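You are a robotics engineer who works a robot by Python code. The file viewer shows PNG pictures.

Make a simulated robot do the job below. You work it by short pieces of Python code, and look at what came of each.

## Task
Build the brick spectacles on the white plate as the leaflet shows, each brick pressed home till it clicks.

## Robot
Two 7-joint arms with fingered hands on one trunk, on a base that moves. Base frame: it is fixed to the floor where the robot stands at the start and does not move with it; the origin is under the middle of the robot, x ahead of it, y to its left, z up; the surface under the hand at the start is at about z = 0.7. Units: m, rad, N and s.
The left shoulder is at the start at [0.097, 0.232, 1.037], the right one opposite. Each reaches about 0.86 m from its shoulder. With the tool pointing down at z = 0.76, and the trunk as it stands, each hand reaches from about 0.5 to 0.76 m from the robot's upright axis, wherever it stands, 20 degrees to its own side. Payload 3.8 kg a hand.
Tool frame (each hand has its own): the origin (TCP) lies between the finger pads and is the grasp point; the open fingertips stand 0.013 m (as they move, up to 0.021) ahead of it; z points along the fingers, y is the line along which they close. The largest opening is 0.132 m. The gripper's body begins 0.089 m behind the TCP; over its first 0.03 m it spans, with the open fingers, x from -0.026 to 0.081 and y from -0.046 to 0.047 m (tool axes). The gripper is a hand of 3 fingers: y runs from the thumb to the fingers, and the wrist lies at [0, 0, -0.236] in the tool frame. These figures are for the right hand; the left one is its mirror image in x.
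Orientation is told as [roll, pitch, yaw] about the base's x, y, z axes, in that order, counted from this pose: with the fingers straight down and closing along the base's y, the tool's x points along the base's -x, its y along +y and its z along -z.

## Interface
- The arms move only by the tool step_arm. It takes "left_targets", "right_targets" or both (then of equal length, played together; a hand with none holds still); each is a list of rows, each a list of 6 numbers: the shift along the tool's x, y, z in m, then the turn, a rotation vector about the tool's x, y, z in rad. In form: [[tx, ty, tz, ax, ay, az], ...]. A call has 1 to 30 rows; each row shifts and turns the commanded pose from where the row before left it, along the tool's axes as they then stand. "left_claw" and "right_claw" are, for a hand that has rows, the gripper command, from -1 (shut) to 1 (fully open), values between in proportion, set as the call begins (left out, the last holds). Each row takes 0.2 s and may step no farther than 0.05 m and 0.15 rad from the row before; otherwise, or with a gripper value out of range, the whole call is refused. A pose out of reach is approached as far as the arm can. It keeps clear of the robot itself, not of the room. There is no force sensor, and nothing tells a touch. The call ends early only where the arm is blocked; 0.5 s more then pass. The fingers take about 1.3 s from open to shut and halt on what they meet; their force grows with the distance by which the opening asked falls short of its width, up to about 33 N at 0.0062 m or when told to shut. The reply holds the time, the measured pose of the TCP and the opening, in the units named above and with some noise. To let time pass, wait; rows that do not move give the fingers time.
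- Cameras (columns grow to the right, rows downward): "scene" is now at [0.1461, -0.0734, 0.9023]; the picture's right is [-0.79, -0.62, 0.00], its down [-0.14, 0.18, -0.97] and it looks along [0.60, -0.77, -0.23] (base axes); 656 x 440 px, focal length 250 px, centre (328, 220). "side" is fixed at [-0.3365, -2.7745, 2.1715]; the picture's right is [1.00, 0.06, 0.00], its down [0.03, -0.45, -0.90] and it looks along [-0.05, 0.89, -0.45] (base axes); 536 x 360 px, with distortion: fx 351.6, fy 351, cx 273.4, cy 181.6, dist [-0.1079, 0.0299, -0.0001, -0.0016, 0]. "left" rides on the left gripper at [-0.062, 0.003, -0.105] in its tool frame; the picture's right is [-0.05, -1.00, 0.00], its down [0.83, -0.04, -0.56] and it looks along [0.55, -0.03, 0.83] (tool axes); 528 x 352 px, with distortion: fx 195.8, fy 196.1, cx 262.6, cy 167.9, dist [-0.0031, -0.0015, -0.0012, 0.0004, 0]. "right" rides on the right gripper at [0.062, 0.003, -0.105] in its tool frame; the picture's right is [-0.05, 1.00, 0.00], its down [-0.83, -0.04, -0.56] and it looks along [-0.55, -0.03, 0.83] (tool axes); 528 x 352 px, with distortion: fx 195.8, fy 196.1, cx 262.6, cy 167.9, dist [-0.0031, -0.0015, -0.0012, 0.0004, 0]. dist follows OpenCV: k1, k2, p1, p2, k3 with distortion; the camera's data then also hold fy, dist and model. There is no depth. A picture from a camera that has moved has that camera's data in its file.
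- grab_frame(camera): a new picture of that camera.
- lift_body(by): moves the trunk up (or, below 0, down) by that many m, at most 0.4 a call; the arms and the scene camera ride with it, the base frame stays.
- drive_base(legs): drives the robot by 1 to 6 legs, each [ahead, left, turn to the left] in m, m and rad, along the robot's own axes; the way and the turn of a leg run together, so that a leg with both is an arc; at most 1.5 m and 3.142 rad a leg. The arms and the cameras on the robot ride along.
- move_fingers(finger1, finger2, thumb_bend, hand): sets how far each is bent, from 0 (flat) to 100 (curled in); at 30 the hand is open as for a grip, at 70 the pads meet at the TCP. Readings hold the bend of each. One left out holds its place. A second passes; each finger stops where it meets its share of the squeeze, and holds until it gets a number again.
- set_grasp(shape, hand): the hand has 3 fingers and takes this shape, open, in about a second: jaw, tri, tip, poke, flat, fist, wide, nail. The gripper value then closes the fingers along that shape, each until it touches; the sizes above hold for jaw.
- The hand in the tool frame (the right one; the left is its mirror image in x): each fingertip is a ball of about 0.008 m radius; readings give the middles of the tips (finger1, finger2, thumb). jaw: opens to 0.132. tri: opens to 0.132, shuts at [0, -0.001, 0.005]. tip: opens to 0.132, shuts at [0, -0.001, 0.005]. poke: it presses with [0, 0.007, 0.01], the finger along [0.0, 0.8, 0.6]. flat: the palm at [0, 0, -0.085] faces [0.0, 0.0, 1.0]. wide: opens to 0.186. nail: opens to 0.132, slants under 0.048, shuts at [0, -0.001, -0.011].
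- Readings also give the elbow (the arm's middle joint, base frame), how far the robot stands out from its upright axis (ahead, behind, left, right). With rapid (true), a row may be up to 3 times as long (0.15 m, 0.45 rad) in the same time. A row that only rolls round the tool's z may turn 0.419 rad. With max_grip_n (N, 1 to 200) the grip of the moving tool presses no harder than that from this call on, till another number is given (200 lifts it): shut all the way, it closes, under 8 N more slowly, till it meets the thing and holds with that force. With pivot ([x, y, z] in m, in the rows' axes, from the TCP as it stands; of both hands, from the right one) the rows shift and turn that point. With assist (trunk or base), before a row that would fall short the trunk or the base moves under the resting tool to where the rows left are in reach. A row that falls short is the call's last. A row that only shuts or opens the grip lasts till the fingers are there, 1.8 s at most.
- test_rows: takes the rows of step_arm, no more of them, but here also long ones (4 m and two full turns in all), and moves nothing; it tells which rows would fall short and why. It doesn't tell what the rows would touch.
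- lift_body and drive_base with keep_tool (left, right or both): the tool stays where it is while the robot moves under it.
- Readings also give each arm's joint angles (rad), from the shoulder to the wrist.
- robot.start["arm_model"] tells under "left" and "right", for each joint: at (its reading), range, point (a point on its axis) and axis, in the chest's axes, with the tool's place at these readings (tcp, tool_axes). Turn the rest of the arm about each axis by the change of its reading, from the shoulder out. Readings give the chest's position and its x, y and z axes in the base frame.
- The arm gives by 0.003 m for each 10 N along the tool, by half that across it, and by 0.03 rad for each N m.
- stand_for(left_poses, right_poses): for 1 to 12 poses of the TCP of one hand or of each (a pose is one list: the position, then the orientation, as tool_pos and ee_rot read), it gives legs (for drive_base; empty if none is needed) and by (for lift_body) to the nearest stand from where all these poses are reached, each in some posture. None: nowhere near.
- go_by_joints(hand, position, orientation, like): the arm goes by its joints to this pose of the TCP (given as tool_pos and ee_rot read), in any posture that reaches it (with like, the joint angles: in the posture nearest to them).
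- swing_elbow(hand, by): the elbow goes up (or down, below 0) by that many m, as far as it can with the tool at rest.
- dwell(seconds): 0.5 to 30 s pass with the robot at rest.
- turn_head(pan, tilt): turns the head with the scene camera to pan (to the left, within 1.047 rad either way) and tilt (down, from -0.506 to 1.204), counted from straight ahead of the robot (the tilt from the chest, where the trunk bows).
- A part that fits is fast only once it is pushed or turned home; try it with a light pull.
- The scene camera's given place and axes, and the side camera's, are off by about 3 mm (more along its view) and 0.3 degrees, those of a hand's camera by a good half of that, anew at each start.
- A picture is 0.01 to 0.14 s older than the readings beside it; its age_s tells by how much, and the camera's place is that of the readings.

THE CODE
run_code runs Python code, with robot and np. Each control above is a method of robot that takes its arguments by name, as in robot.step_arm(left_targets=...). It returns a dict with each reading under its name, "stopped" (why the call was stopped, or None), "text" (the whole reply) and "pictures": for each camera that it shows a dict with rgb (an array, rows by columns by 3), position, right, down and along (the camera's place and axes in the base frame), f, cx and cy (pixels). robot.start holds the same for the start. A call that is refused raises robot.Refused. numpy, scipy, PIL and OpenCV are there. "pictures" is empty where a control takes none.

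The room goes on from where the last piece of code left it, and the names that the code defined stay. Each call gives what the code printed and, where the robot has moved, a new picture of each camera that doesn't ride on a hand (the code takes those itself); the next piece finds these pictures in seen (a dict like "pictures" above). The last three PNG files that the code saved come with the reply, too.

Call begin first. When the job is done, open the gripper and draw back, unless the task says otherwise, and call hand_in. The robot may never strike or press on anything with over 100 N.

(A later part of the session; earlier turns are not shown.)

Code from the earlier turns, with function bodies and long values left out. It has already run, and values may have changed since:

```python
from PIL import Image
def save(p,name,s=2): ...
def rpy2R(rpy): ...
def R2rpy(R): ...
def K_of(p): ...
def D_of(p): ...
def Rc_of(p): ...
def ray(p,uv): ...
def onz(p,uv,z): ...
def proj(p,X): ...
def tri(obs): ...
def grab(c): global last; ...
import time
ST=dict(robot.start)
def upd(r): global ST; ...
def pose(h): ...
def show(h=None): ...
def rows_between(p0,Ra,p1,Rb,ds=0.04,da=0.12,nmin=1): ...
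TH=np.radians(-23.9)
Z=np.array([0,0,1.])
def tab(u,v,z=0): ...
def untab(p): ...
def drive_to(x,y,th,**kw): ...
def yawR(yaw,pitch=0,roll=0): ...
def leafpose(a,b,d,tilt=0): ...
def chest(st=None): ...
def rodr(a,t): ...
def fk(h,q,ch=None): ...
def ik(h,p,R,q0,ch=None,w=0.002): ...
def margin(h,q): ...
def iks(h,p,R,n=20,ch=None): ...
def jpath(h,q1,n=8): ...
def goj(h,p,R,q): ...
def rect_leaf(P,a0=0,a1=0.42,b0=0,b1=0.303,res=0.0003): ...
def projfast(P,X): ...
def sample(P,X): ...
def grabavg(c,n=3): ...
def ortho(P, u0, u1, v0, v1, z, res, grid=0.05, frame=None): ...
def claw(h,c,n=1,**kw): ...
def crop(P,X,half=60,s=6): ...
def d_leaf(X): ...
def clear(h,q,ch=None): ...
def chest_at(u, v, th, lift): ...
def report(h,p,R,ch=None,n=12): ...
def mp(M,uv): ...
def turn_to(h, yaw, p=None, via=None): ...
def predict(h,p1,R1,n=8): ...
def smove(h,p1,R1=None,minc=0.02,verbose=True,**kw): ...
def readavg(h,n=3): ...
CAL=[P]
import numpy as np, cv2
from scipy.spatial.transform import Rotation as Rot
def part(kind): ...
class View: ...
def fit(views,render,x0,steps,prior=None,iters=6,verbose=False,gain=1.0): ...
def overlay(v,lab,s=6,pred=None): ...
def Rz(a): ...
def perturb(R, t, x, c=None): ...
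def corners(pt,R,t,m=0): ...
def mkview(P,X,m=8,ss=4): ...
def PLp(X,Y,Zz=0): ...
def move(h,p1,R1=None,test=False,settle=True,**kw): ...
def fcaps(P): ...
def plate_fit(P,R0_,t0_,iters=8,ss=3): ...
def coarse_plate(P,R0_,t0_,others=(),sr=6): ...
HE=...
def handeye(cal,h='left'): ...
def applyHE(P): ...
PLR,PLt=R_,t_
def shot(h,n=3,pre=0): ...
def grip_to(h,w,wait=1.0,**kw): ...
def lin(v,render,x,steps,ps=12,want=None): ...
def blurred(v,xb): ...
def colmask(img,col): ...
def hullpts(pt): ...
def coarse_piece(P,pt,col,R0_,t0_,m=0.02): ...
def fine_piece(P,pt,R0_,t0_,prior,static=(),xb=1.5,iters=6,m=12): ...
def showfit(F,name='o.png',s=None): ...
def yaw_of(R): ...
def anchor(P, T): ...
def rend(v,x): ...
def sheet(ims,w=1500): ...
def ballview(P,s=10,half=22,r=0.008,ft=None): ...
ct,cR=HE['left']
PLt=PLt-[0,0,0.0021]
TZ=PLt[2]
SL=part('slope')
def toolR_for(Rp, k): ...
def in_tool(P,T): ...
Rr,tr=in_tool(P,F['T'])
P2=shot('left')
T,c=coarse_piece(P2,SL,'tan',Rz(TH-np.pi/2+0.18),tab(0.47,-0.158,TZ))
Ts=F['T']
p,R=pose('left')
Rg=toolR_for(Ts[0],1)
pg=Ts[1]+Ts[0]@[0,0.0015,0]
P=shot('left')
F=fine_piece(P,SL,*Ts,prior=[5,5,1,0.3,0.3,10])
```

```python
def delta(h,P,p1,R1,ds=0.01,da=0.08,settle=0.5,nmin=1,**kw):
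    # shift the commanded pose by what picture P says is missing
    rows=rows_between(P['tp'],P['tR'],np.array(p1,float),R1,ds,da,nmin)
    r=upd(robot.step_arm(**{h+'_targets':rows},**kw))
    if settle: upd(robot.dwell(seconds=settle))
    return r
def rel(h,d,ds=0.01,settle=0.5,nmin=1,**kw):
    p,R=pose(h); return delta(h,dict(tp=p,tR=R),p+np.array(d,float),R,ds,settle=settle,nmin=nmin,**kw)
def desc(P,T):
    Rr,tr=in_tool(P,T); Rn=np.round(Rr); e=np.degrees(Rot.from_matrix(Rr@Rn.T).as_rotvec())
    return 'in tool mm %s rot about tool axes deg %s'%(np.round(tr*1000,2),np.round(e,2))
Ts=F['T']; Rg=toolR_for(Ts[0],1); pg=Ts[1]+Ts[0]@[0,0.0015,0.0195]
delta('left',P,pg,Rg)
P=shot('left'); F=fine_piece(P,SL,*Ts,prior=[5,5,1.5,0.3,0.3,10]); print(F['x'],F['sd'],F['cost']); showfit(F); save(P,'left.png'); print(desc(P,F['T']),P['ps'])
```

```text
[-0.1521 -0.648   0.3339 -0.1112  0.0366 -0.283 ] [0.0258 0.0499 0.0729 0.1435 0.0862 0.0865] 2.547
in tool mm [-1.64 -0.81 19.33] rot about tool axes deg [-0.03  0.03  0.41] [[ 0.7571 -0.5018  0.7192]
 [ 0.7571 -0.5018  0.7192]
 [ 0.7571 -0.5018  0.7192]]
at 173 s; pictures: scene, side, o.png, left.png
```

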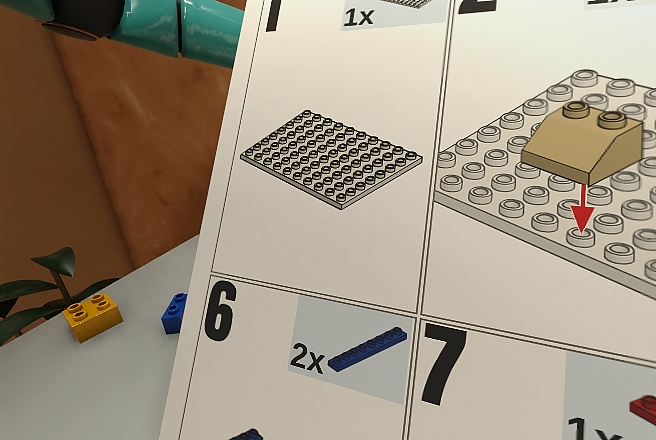

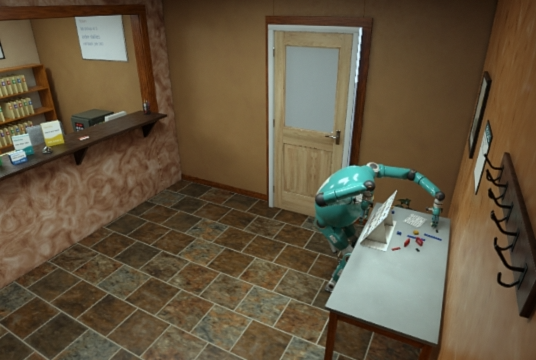

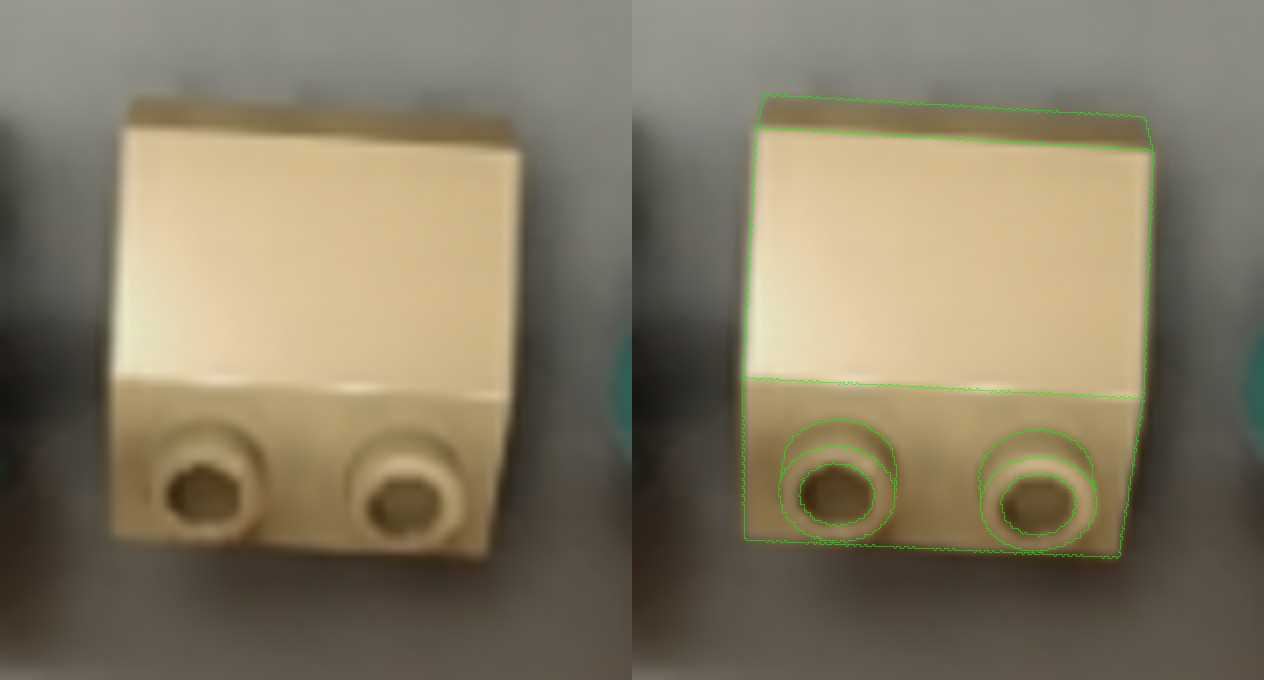

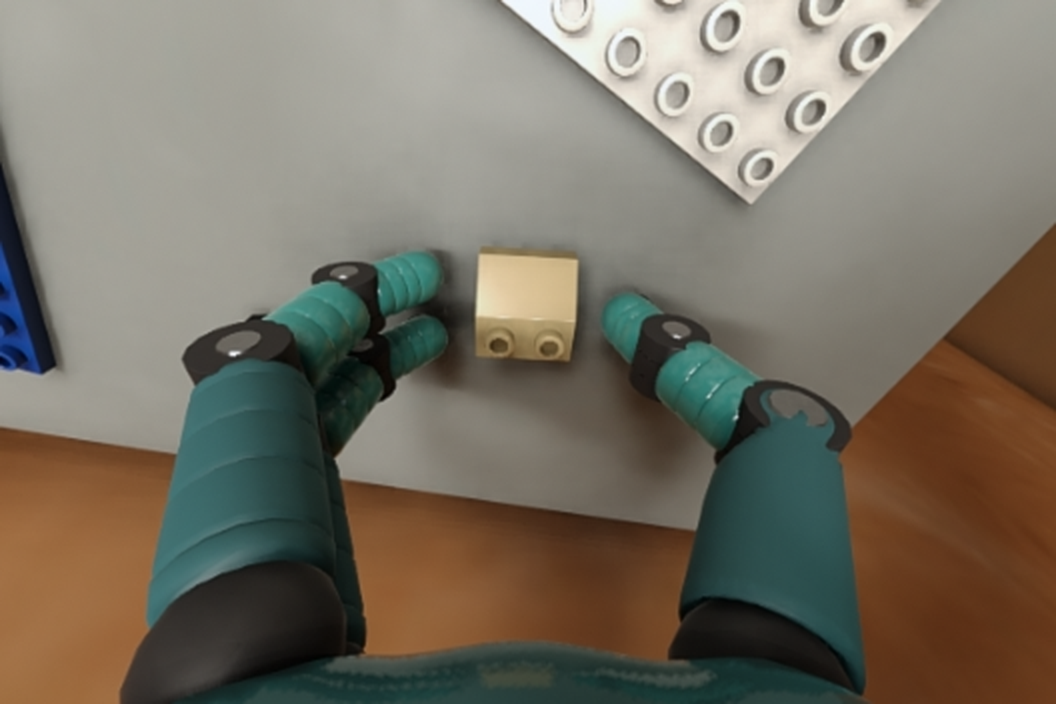

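```python
def from_tool(P,Tt): return P['tR']@Tt[0],P['tp']+P['tR']@Tt[1]
def held(P,pt,Tt,static=(),prior=(3,3,3,4,4,6),xb=1.5,show_=True):
    F=fine_piece(P,pt,*from_tool(P,Tt),prior=prior,static=static,xb=xb); F['Tt']=in_tool(P,F['T'])
    print(desc(P,F['T']),'sd',np.round(F['sd'],2),'cost',F['cost'])
    if show_: showfit(F)
    return F
Tt=in_tool(P,F['T'])
delta('left',P,P['tp']+P['tR']@[0,-0.0006,0],P['tR'])
claw('left',-1,max_grip_n=6); upd(robot.dwell(seconds=1.0))
P=shot('left'); print(P['w'],P['ft']); F=held(P,SL,(Tt[0],Tt[1]+[0,0.0006,0])); Tt=F['Tt']; showfit(F,'o1.png')
claw('left',-1,max_grip_n=15); upd(robot.dwell(seconds=1.0))
P=shot('left'); print(P['w'],P['ft']); F=held(P,SL,Tt); Tt=F['Tt']; save(P,'left.png')
```

```text
0.028 [[-0.0123  0.0221  0.0046]
 [ 0.0121  0.0221  0.0053]
 [ 0.0002 -0.0222  0.0032]]
in tool mm [-1.32 -0.29 19.18] rot about tool axes deg [ 1.5   0.48 -1.37] sd [0.07 0.09 0.11 0.28 0.27 0.2 ] cost 2.625
0.0282 [[-0.0118  0.0206  0.005 ]
 [ 0.0121  0.0221  0.0053]
 [-0.0002 -0.0207  0.003 ]]
in tool mm [-1.07 -0.02 19.  ] rot about tool axes deg [ 2.58  0.85 -1.78] sd [0.09 0.09 0.1  0.28 0.3  0.2 ] cost 2.579
at 181 s; pictures: scene, side, o1.png, o.png, left.png
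```

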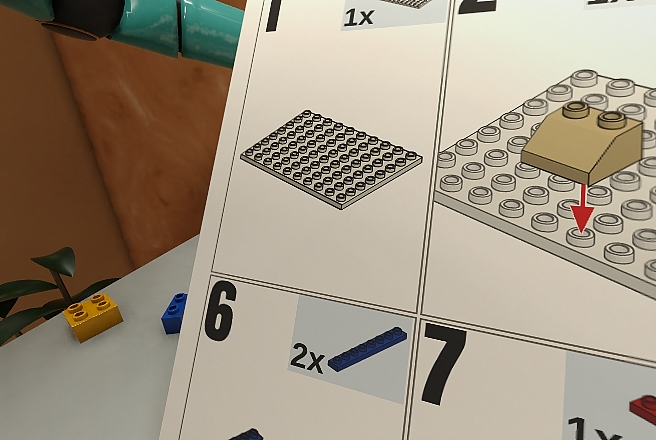

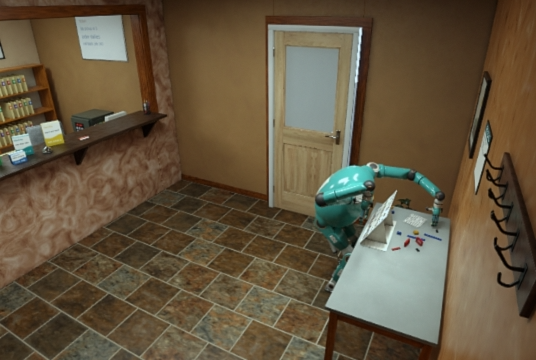

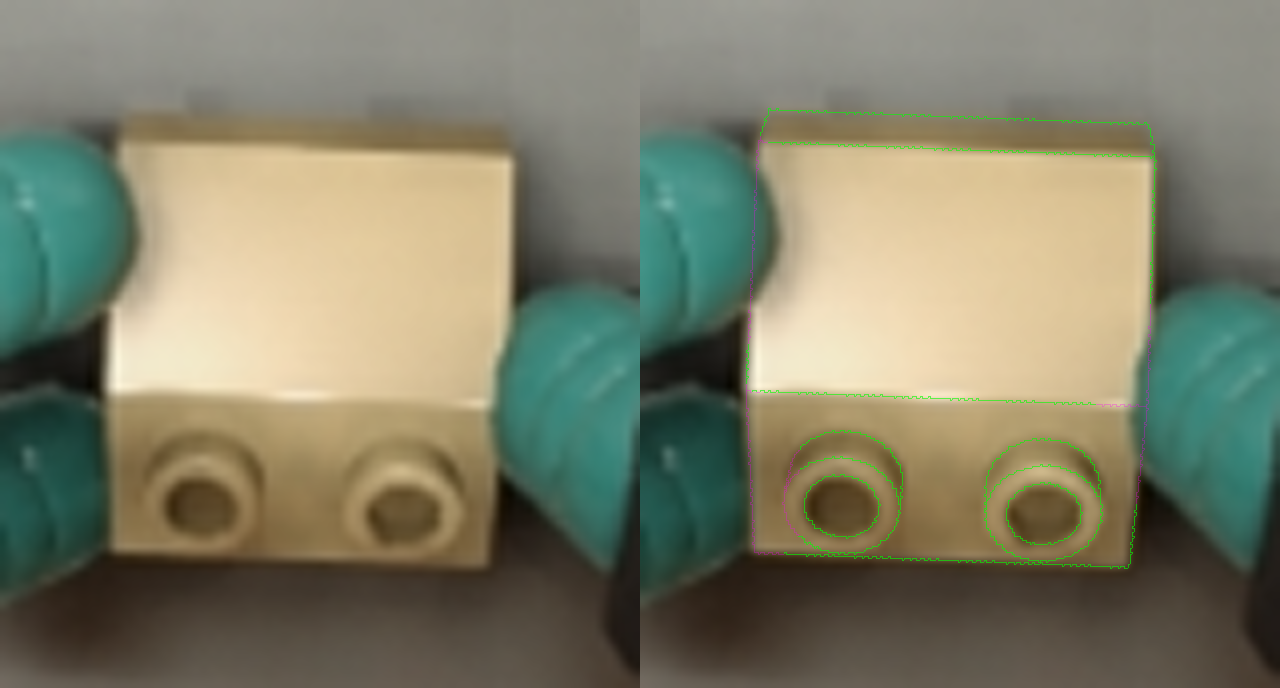

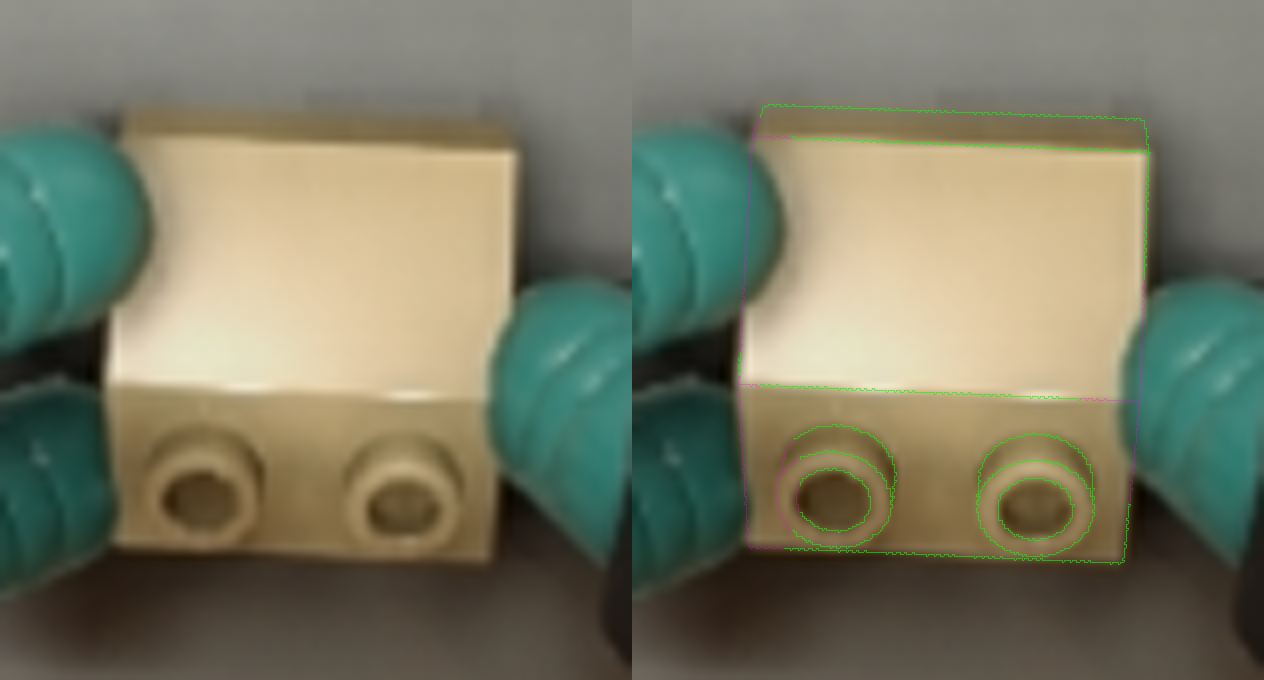

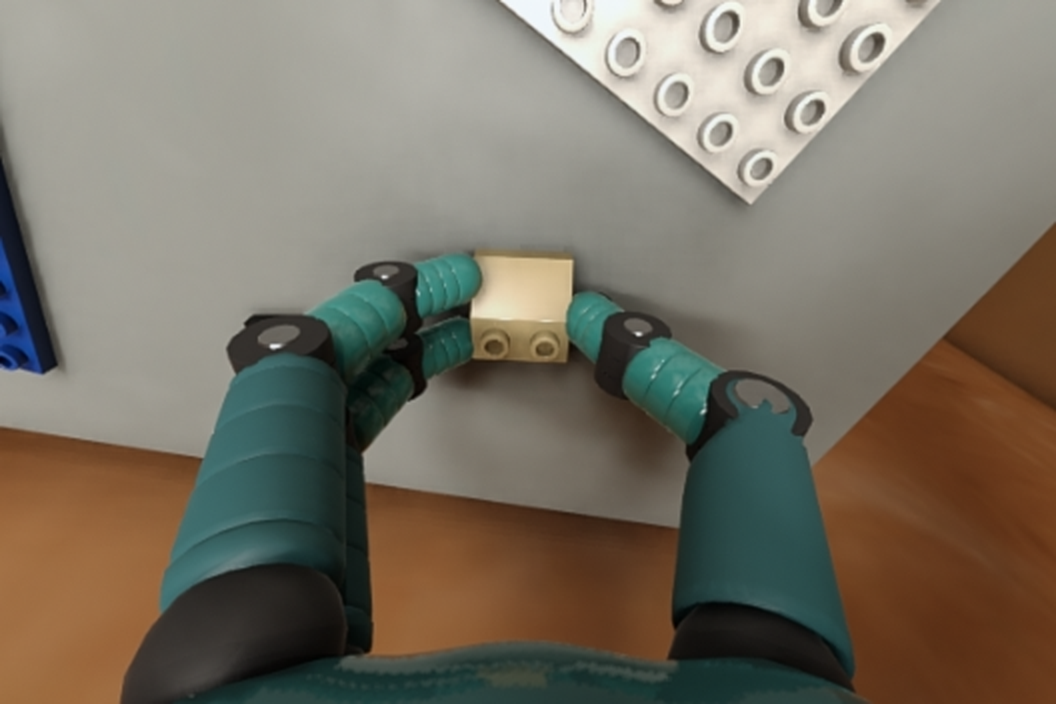

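```python
def teal_mask(v,grow=2):
    r,g,b=[v.img[...,i] for i in range(3)]; m=((g-r)>0.16*g+3)&(g>b-4-0.03*g)
    m=cv2.morphologyEx(m.astype(np.uint8),cv2.MORPH_OPEN,np.ones((2,2),np.uint8)); m=cv2.morphologyEx(m,cv2.MORPH_CLOSE,np.ones((4,4),np.uint8))
    v.mask[cv2.dilate(m,cv2.getStructuringElement(cv2.MORPH_ELLIPSE,(2*grow+1,)*2))>0]=0
def fmask(v,P):
    caps=fcaps(P); v.capsule_mask([c for i,c in enumerate(caps) if i%5!=0],1); teal_mask(v)
def fine_piece(P,pt,R0_,t0_,prior,static=(),xb=1.5,iters=6,m=12,extra=()):
    vs=[]
    for Q in (P,)+tuple(extra):
        v=mkview(Q,corners(pt,R0_,t0_),ss=4,m=m); fmask(v,Q); v.zl=v.cast(list(static)) if len(static) else (None,None); vs.append(v)
    def rend(v,x): return v.cast([(0,pt,*perturb(R0_,t0_,x))],*v.zl)[1]
    L=max(pt['a'],pt['b']); steps=np.array([0.25,0.25,0.3,1.2,np.degrees(0.0003/L)*1.2,np.degrees(0.0003/L)])
    x=np.zeros(6); prior=np.array(prior,float)
    if xb: x,sd,cs_,outs=fit([blurred(v,xb) for v in vs],rend,x,steps*2,prior=prior,iters=5,gain=1.3,mean=np.zeros(6))
    x,sd,cs_,outs=fit(vs,rend,x,steps,prior=prior,iters=iters,gain=1.3,mean=np.zeros(6))
    return dict(T=perturb(R0_,t0_,x),x=x,sd=sd,cost=cs_[0],v=vs[0],vs=vs,lab=rend(vs[0],x),labs=[rend(v,x) for v in vs],pred=outs[0][0])
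rel('left',[0,0,0.04],ds=0.008)
P=shot('left'); print(P['w'],P['ft']); F=held(P,SL,Tt); Tt=F['Tt']
upd(robot.dwell(seconds=5)); P=shot('left'); print(P['w'],P['ft']); F=held(P,SL,Tt); Tt=F['Tt']
```

```text
0.0271 [[-0.012   0.0192  0.0035]
 [ 0.0121  0.0221  0.0053]
 [-0.0002 -0.0207  0.003 ]]
in tool mm [-3.93  0.03 16.13] rot about tool axes deg [ 6.74 -1.28 -4.7 ] sd [0.1  0.2  0.28 0.74 0.37 0.27] cost 3.084
0.027166666666666662 [[-0.012   0.0192  0.0035]
 [ 0.0121  0.0221  0.0053]
 [-0.0002 -0.0207  0.003 ]]
in tool mm [-3.64 -0.74 16.59] rot about tool axes deg [ 8.72 -1.16 -5.78] sd [0.1  0.19 0.22 0.67 0.36 0.28] cost 2.973
at 191 s; pictures: scene, side, o.png
```

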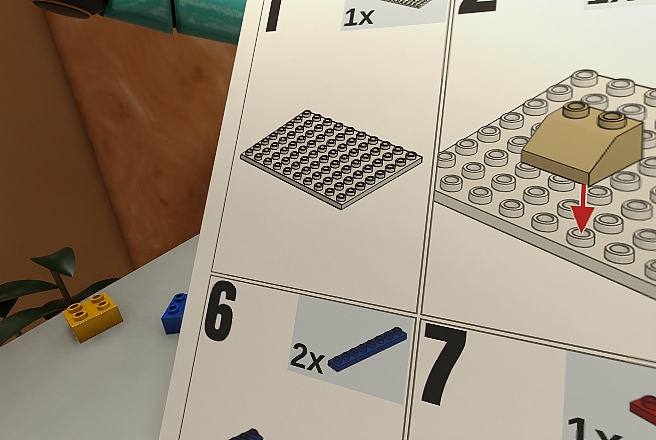

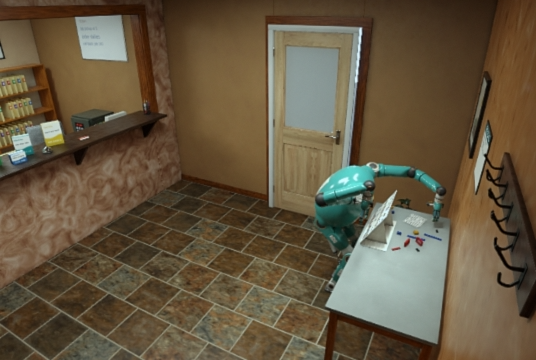

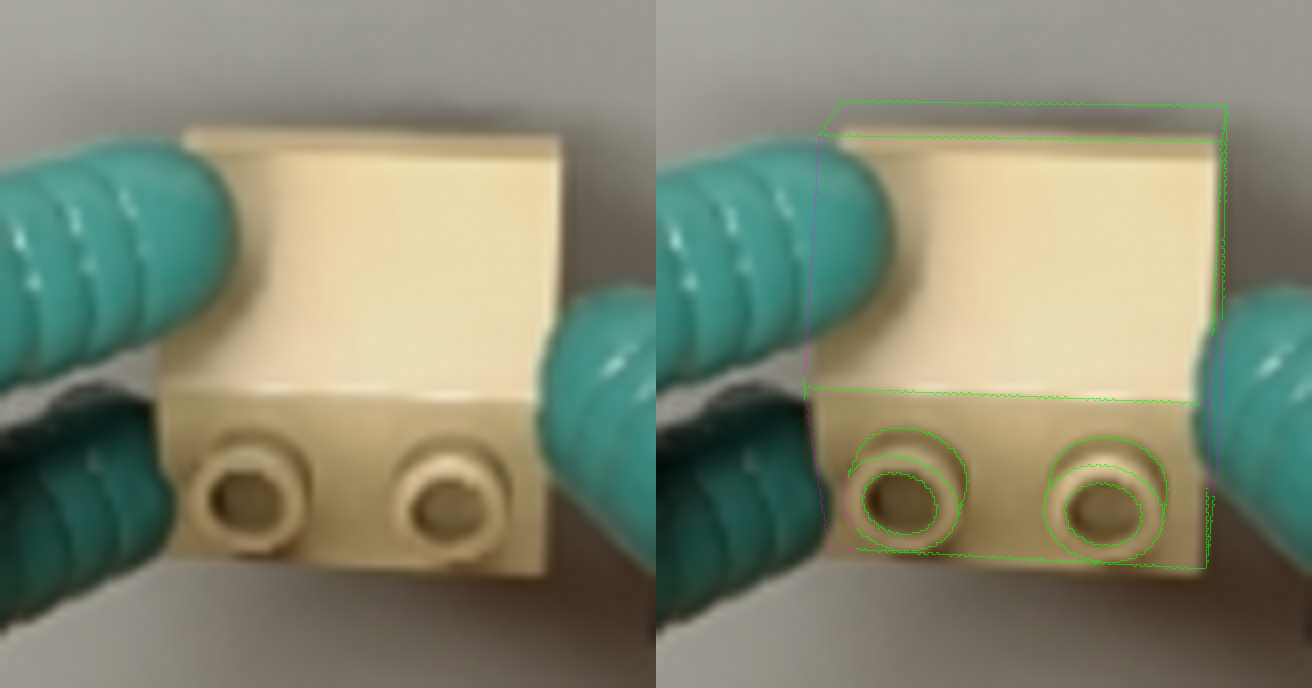

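```python
def multistart(P,pt,Tt,starts,static=(),prior=(3,3,3,8,8,8)):
    T0=from_tool(P,Tt); res=[]
    for s in starts:
        c=T0[1]+T0[0][:,2]*pt['h']*0.7; R=T0[0]@Rot.from_rotvec(np.radians(s[3:])).as_matrix(); t=c-R[:,2]*pt['h']*0.7+T0[0]@np.array(s[:3])*1e-3
        F=fine_piece(P,pt,R,t,prior=prior,static=static,iters=10); F['Tt']=in_tool(P,F['T']); res.append(F); print(s,desc(P,F['T']),F['cost'])
    return min(res,key=lambda F:F['cost'])
F=multistart(P,SL,Tt,[[0,1,-1,6,0,0],[0,1.5,-2,12,0,0]]); showfit(F,'o1.png')
low=(hullpts(SL)@F['T'][0].T+F['T'][1])[:,2].min(); print(low,P['tp'])
rel('left',[0,0,0.7195-P['tp'][2]],ds=0.005)
claw('left',-1,max_grip_n=4); upd(robot.dwell(seconds=0.5))
grip_to('left',0.046)
P=shot('left'); F=fine_piece(P,SL,*Ts,prior=[5,5,1.5,0.3,0.3,10]); print(desc(P,F['T']),F['cost']); showfit(F)
```

```text
[0, 1, -1, 6, 0, 0] in tool mm [-3.92 -0.68 15.93] rot about tool axes deg [ 8.83 -0.81 -5.88] 3.062
[0, 1.5, -2, 12, 0, 0] in tool mm [ 0.89 -1.18 19.81] rot about tool axes deg [ 8.32  6.49 -4.68] 2.825
0.736517332448383 [ 0.7574 -0.5018  0.7604]
in tool mm [ 0.56 -0.65 19.42] rot about tool axes deg [ 0.06  0.11 -5.42] 2.653
at 199 s; pictures: scene, side, o1.png, o.png
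```

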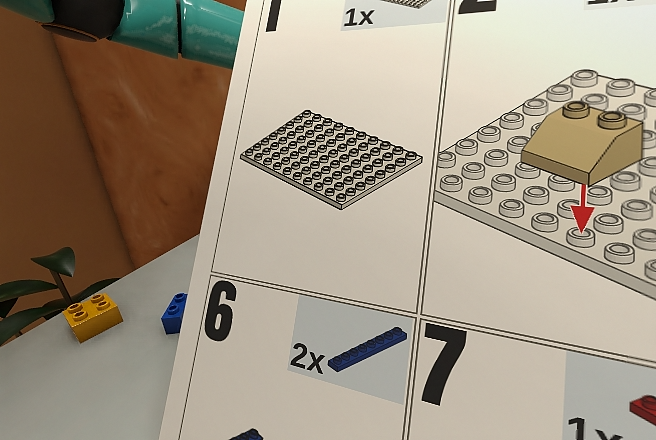

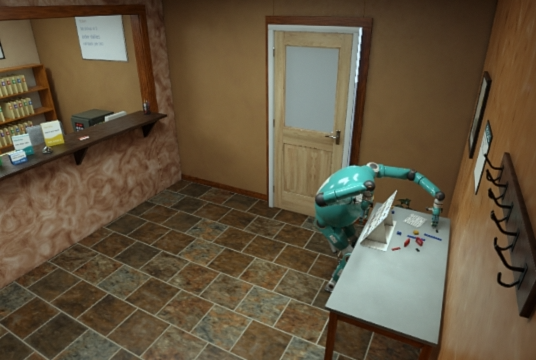

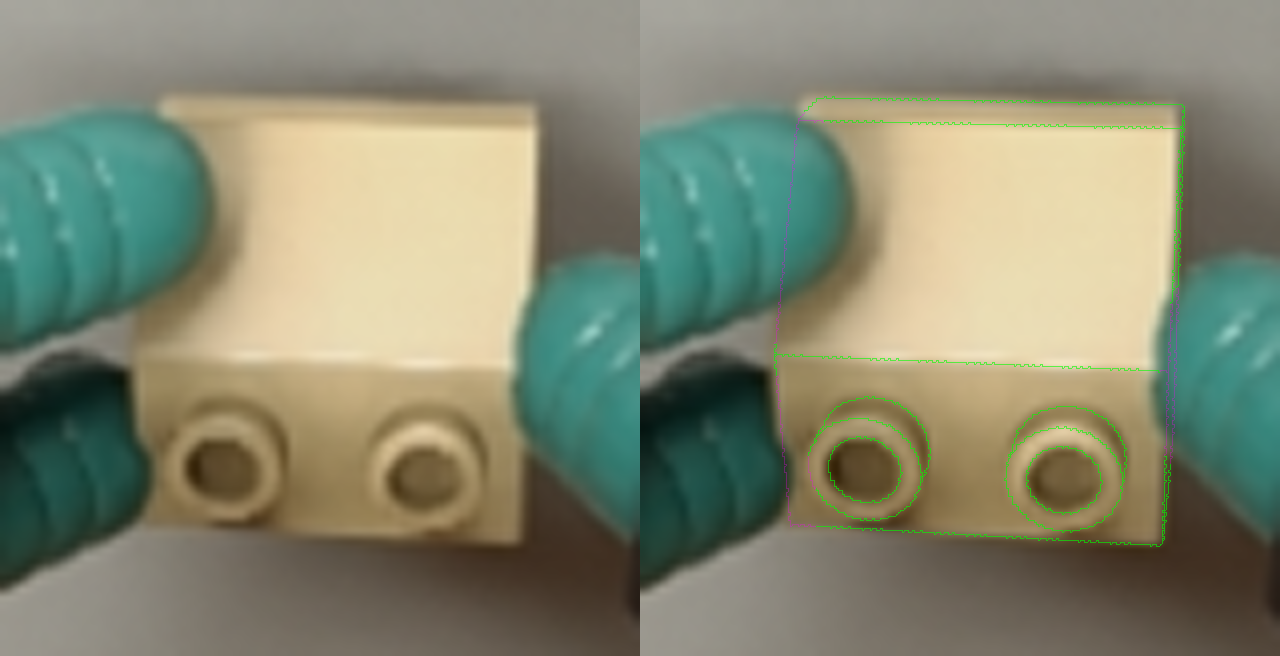

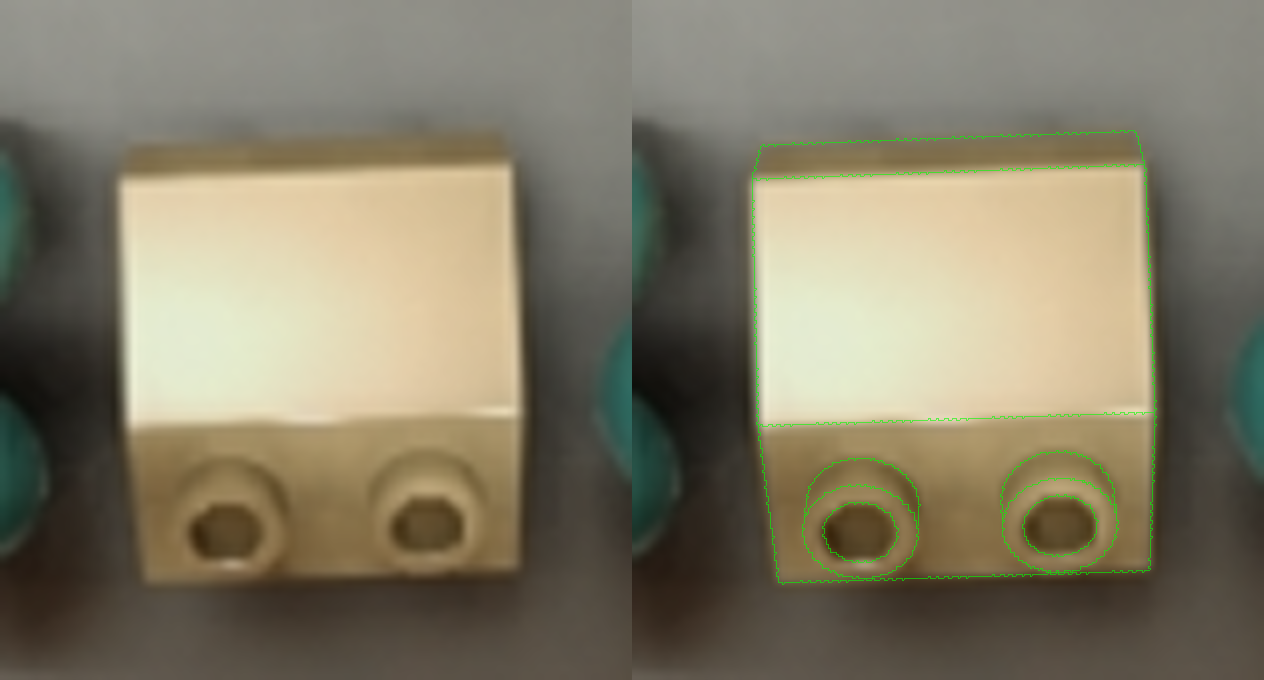

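```python
Ts=F['T']; Rg=toolR_for(Ts[0],1); pg=Ts[1]+Ts[0]@[0,0.002,0.018]
delta('left',P,pg,Rg)
for i in range(7):
    P=shot('left',2); F=fine_piece(P,SL,*Ts,prior=[3,3,2,0.3,0.3,5],xb=1.0 if i==0 else 0); print('cmd',18-i,desc(P,F['T']),round(P['tp'][2],4),np.round(P['ft'][:,2]*1000,1),round(P['w'],4))
    if i<6: rel('left',[0,0,-0.001])
```

```text
cmd 18 in tool mm [-1.96  0.87 18.3 ] rot about tool axes deg [ 0.18  0.1  -0.3 ] 0.7194 [4.7 5.1 3.7] 0.0455
cmd 17 in tool mm [-1.94  0.76 16.97] rot about tool axes deg [ 0.29  0.11 -0.42] 0.7174 [4.7 5.1 3.7] 0.0455
cmd 16 in tool mm [-3.08  0.54 15.8 ] rot about tool axes deg [ 0.22  0.02 -0.47] 0.7163 [4.7 5.1 3.7] 0.0455
cmd 15 in tool mm [-3.03  0.74 14.57] rot about tool axes deg [ 0.19  0.14 -0.39] 0.7141 [4.7 5.1 3.7] 0.0455
cmd 14 in tool mm [-3.09  0.76 14.4 ] rot about tool axes deg [ 0.23  0.08 -0.31] 0.714 [4.7 5.2 3.7] 0.0452
cmd 13 in tool mm [-2.45 -0.05 14.19] rot about tool axes deg [ 0.35 -0.1  -0.59] 0.7143 [4.7 5.4 3.7] 0.0456
cmd 12 in tool mm [-2.33 -0.43 14.2 ] rot about tool axes deg [ 0.22 -0.01 -0.42] 0.7144 [4.9 4.9 3.8] 0.0463
at 213 s; pictures: scene, side
```

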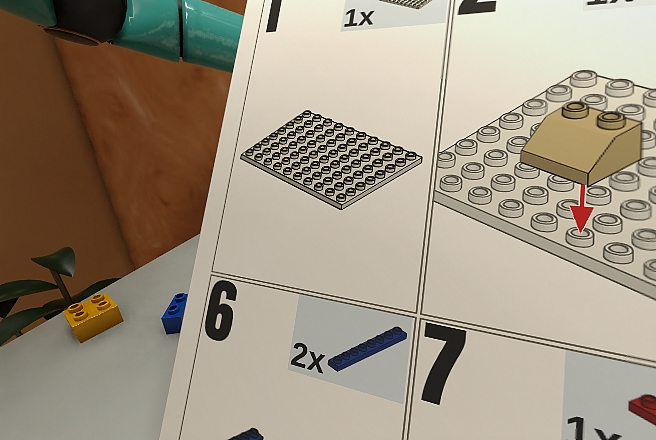

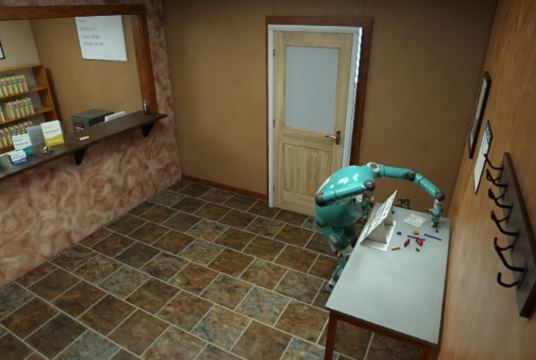

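```python
rel('left',[0,0,0.0033])
P=shot('left',2); F=fine_piece(P,SL,*Ts,prior=[3,3,2,0.3,0.3,5],xb=1.0); print(desc(P,F['T']))
Tt=in_tool(P,F['T'])
claw('left',-1,max_grip_n=6); upd(robot.dwell(seconds=1.0))
P=shot('left'); print(P['w'],P['ft']); F=held(P,SL,Tt); Tt=F['Tt']
claw('left',-1,max_grip_n=10); upd(robot.dwell(seconds=0.5))
rel('left',[0,0,0.03],ds=0.008)
P=shot('left'); print(P['w'],P['ft']); F=held(P,SL,Tt); Tt=F['Tt']
```

```text
in tool mm [-2.22  0.02 14.89] rot about tool axes deg [ 0.06  0.1  -0.38]
0.0282 [[-0.012   0.0204  0.0049]
 [ 0.0119  0.0211  0.0049]
 [-0.0001 -0.0231  0.0047]]
in tool mm [-2.08 -1.31 14.47] rot about tool axes deg [ 1.13 -0.05  0.42] sd [0.07 0.06 0.07 0.22 0.25 0.15] cost 2.576
0.0277 [[-0.0123  0.0207  0.0052]
 [ 0.0119  0.0211  0.0049]
 [-0.0001 -0.0231  0.0047]]
in tool mm [-1.9  -1.38 14.69] rot about tool axes deg [ 1.11 -0.29  0.26] sd [0.08 0.06 0.07 0.19 0.31 0.17] cost 2.62
at 224 s; pictures: scene, side, o.png
```

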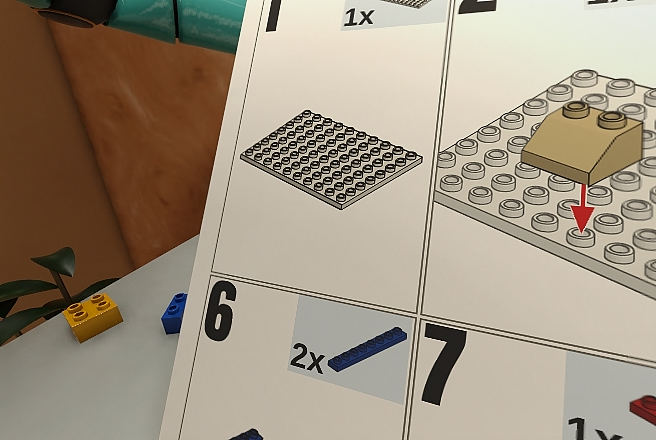

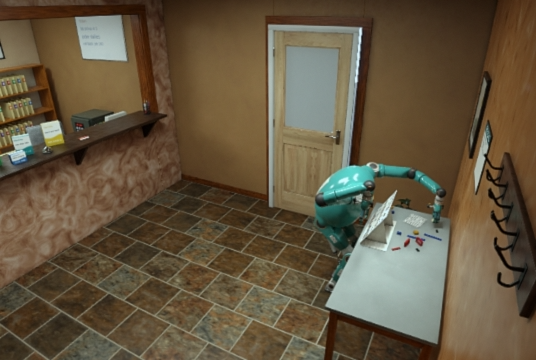

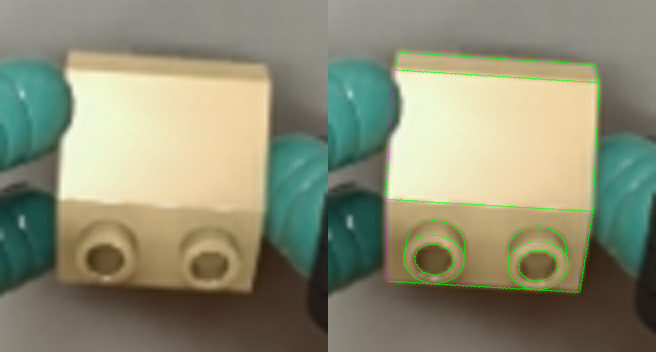

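```python
TARG={'slope':('slope',0,-48,6.4,0),'winL':('win',-48,-56,6.4,0),'winR':('win',48,-56,6.4,0),'yelL':('b22',-64,48,6.4,0),'yelR':('b22',64,48,6.4,0),
 'bluL':('b12',-72,48,25.6,90),'bluR':('b12',72,48,25.6,90),'armL':('p18',-72,0,44.8,90),'armR':('p18',72,0,44.8,90),'bridge':('p14',0,-56,44.8,0),'tileL':('tile',-40,-56,44.8,0),'tileR':('tile',40,-56,44.8,0)}
def target(name,TP=None,flip=0):
    k,X,Y,Zz,a=TARG[name]; R,t=TP or (PLR,PLt); return R@Rz(np.radians(a)+flip*np.pi/2),t+R@np.array([X,Y,Zz])*1e-3
def tool_for(T,Tt): R=T[0]@Tt[0].T; return T[1]-R@Tt[1],R
Tg=target('slope'); pt_,Rt_=tool_for(Tg,Tt)
rel('left',[0,0,0.02])
smove('left',pt_+0.05*Z,Rt_,ds=0.02)
t=tab(-0.2,-0.2); r=drive_to(t[0],t[1],TH,keep_tool='left'); print(untab(ST['robot x, y, heading'][:2]+[0]))
upd(robot.turn_head(pan=0.1,tilt=0.4))
smove('left',pt_+0.012*Z,Rt_,ds=0.01)
P=shot('left'); save(P,'left.png')
```

```text
left at [ 0.2935 -0.1446  0.7715] err mm [-0.5 -0.2  0.2] rad 0.005 q [ 1.81  1.32 -1.28  2.11 -1.56  1.43  2.48] clr 0.066
STOPPED: stopped in leg 1: the robot was blocked (the scanner: something stands in the base's way); the commanded pose is now the measured one
[-0.1847 -0.2568  0.    ]
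left at [ 0.2949 -0.1453  0.7348] err mm [ 0.5 -1.4  1.5] rad 0.006 q [ 1.84  1.02 -1.34  1.93 -1.66  1.43  2.6 ] clr 0.064
at 237 s; pictures: scene, side, left.png
```

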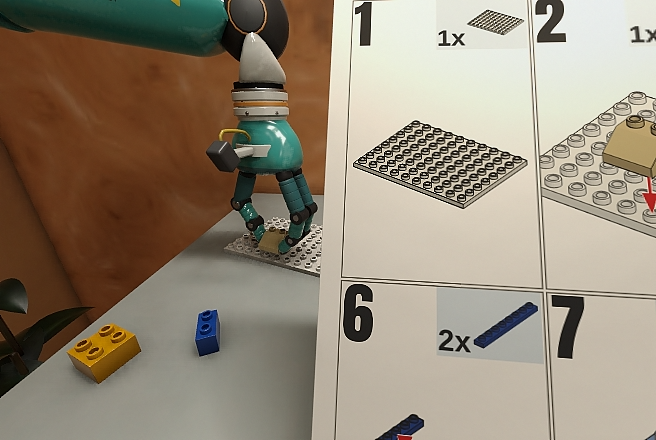

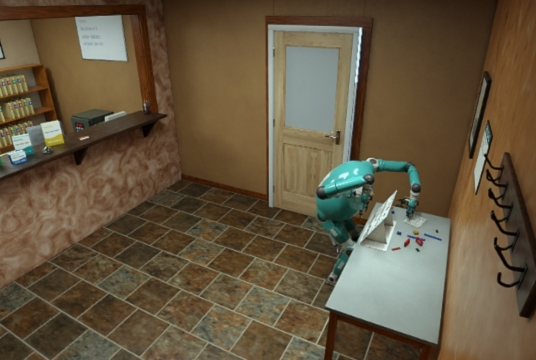

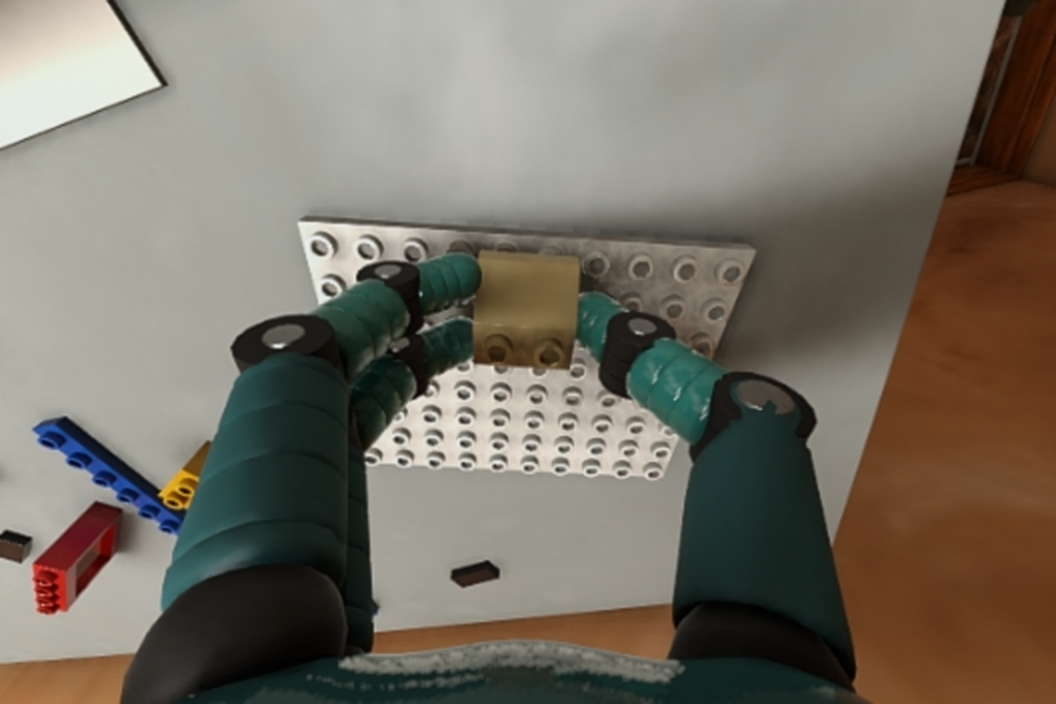

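```python
PLACED=[]; PARTS={k:part(k) for k in ['plate','slope','win','b22','b12','p18','p14','tile']}; FLIP={}
def assembly(TP,skip=()):
    it=[(1,PARTS['plate'],*TP)]
    for i,n in enumerate(PLACED):
        if n not in skip: it.append((2+i,PARTS[TARG[n][0]],*target(n,TP)))
    return it
def locate_plate(P,extra=(),TP0=None,coarse=True,iters=4,skip=(),prior=None):
    T=TP0 or (PLR,PLt); ex=[(0,pt,R,t) for pt,R,t in extra]
    if coarse:
        try:
            oth=lambda T:[(k+1 if k==0 else k,pt,R,t) for k,pt,R,t in assembly(T,skip)[1:]+ex]
            T1,x,n,e=coarse_plate(P,*T,others=oth(T),sr=5)
            if n>=10: T=T1
            else: print('few studs',n)
        except Exception as e: print('coarse failed',e)
    X=np.vstack([corners(pt,R,t) for k,pt,R,t in assembly(T,skip)]); v=mkview(P,X,ss=3,m=8); fmask(v,P)
    if ex:
        l=v.cast(ex)[1]>0; H,W=v.mask.shape; v.mask[cv2.dilate(cv2.resize(l.astype(np.float32),(W,H),interpolation=cv2.INTER_AREA),np.ones((7,7)))>0]=0
    rend=lambda v,x:v.cast(assembly(perturb(*T,x),skip))[1]
    x,sd,cs_,outs=fit([v],rend,np.zeros(6),[0.3,0.3,0.6,0.4,0.4,0.25],iters=iters,gain=1.5,prior=prior)
    return dict(T=perturb(*T,x),x=x,sd=sd,cost=cs_[0],v=v,lab=rend(v,x))
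def offs(T,Tg):
    d=Tg[0].T@(T[1]-Tg[1])*1000; e=np.degrees(Rot.from_matrix(Tg[0].T@T[0]).as_rotvec()); return d,e
def offs_plate(T,name,TP,flip=0):
    Tg=target(name,TP,flip); d=TP[0].T@(T[1]-Tg[1])*1000; e=np.degrees(TP[0].T@Rot.from_matrix(T[0]@Tg[0].T).as_rotvec()); return d,e
def measure(name,Tt,flip=0,P=None,refit=True,prior=(1.5,1.5,1.5,2,2,2),xb=0,n=3,coarse=True):
    P=P or shot('left',n); pt=PARTS[TARG[name][0]]; T=from_tool(P,Tt)
    FP=locate_plate(P,[(pt,*T)],coarse=coarse); TP=FP['T']; M=dict(P=P,FP=FP,TP=TP)
    if refit:
        F=fine_piece(P,pt,*T,prior=prior,static=assembly(TP),xb=xb); T=F['T']; M['F']=F
    M['T']=T; M['Tt']=in_tool(P,T); M['d'],M['e']=offs_plate(T,name,TP,flip)
    print('off XYZ',np.round(M['d'],2),'rot',np.round(M['e'],2),'| plate',np.round(offs(TP,(PLR,PLt))[0],1),np.round(offs(TP,(PLR,PLt))[1],2),FP['cost'],'|',desc(P,T),M['F']['cost'] if refit else '')
    return M
t0=time.time(); M=measure('slope',Tt,P=P); print(time.time()-t0,M['FP']['sd'],M['F']['sd'])
Image.fromarray(overlay(M['FP']['v'],M['FP']['lab'],6)[1]).save('p.png'); showfit(M['F'],s=8)
```

```text
off XYZ [ 0.    1.48 12.08] rot [ 0.2   0.08 -0.48] | plate [1.  0.1 1.4] [ 0.2  -0.01  0.11] 3.073 | in tool mm [-1.7  -0.89 14.9 ] rot about tool axes deg [ 0.98 -0.07  0.87] 2.955
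6.907347679138184 [0.0081 0.0171 0.0188 0.0123 0.018  0.01  ] [0.0609 0.1083 0.1247 0.35   0.2828 0.175 ]
at 237 s; pictures: p.png, o.png
```

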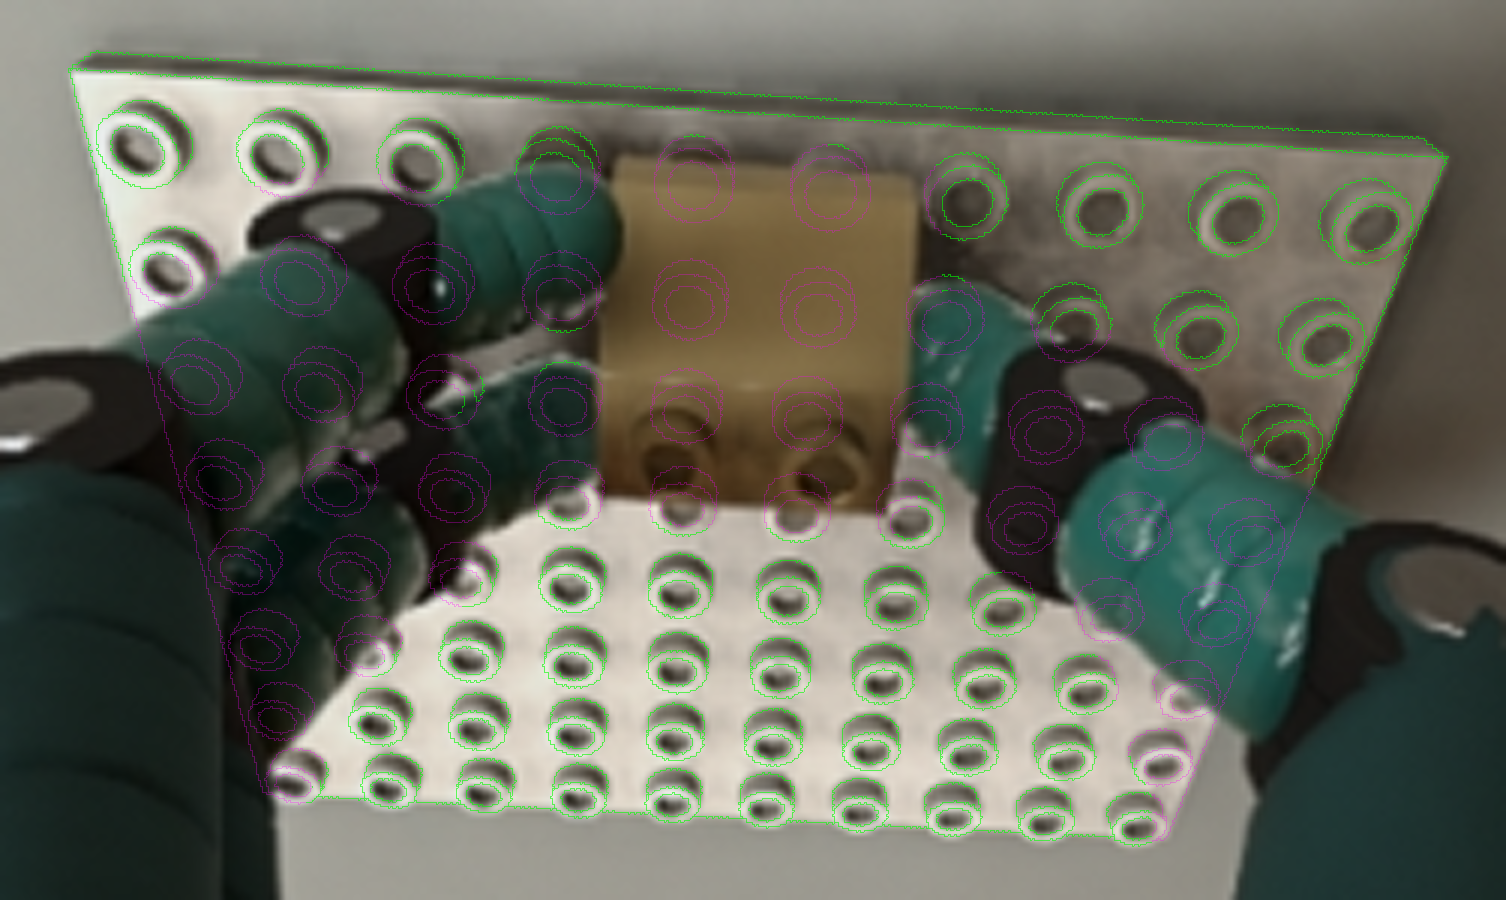

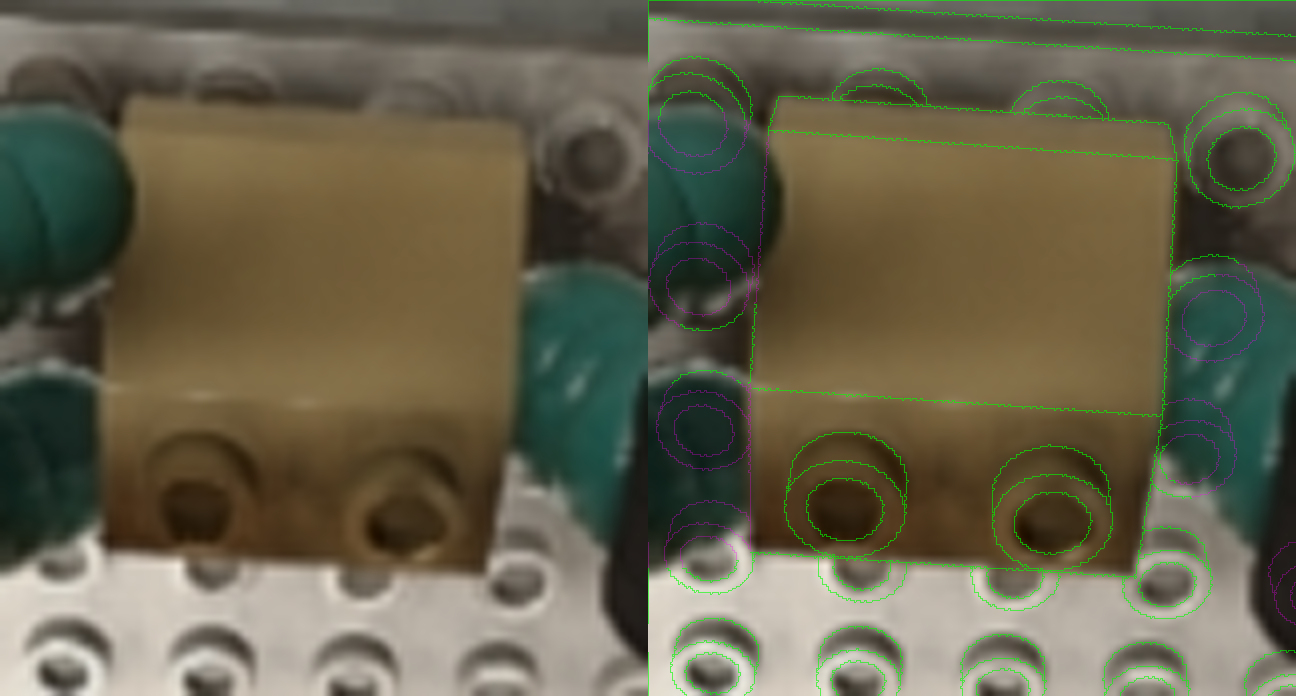

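```python
def correct(M,name,z,flip=0,g=1.0,gr=1.0,dxy=(0,0),ds=0.004,**kw):
    Tg=target(name,M['TP'],flip); Tg=(Tg[0],Tg[1]+M['TP'][0]@np.array([dxy[0],dxy[1],z])*1e-3); T=M['T']; P=M['P']
    rv=Rot.from_matrix(Tg[0]@T[0].T).as_rotvec()*gr; Rn=Rot.from_rotvec(rv).as_matrix()@T[0]; d=Tg[1]-T[1]; d[:2]*=g
    p1,R1=tool_for((Rn,T[1]+d),M['Tt']); return delta('left',P,p1,R1,ds=ds,**kw)
for z in [7,5.5,5.5]:
    correct(M,'slope',z); M=measure('slope',M['Tt'])
```

```text
off XYZ [-0.35 -0.43  6.95] rot [ 0.41  0.23 -0.27] | plate [-0.4  1.  -0.1] [ 0.15  0.02 -0.01] 3.099 | in tool mm [-1.61 -0.96 14.88] rot about tool axes deg [1.33 0.61 0.67] 2.892
off XYZ [ 0.67 -0.21  4.88] rot [0.24 0.07 0.18] | plate [ 0.1 -0.   0.5] [0.13 0.05 0.08] 3.139 | in tool mm [-1.56 -0.97 14.89] rot about tool axes deg [1.39 0.88 0.71] 2.915
off XYZ [-0.49 -0.58  5.83] rot [ 0.49 -0.22  0.52] | plate [ 0.1  0.6 -0.1] [0.14 0.04 0.07] 3.109 | in tool mm [-1.51 -1.19 14.94] rot about tool axes deg [1.08 1.13 0.38] 2.902
at 245 s; pictures: scene, side
```

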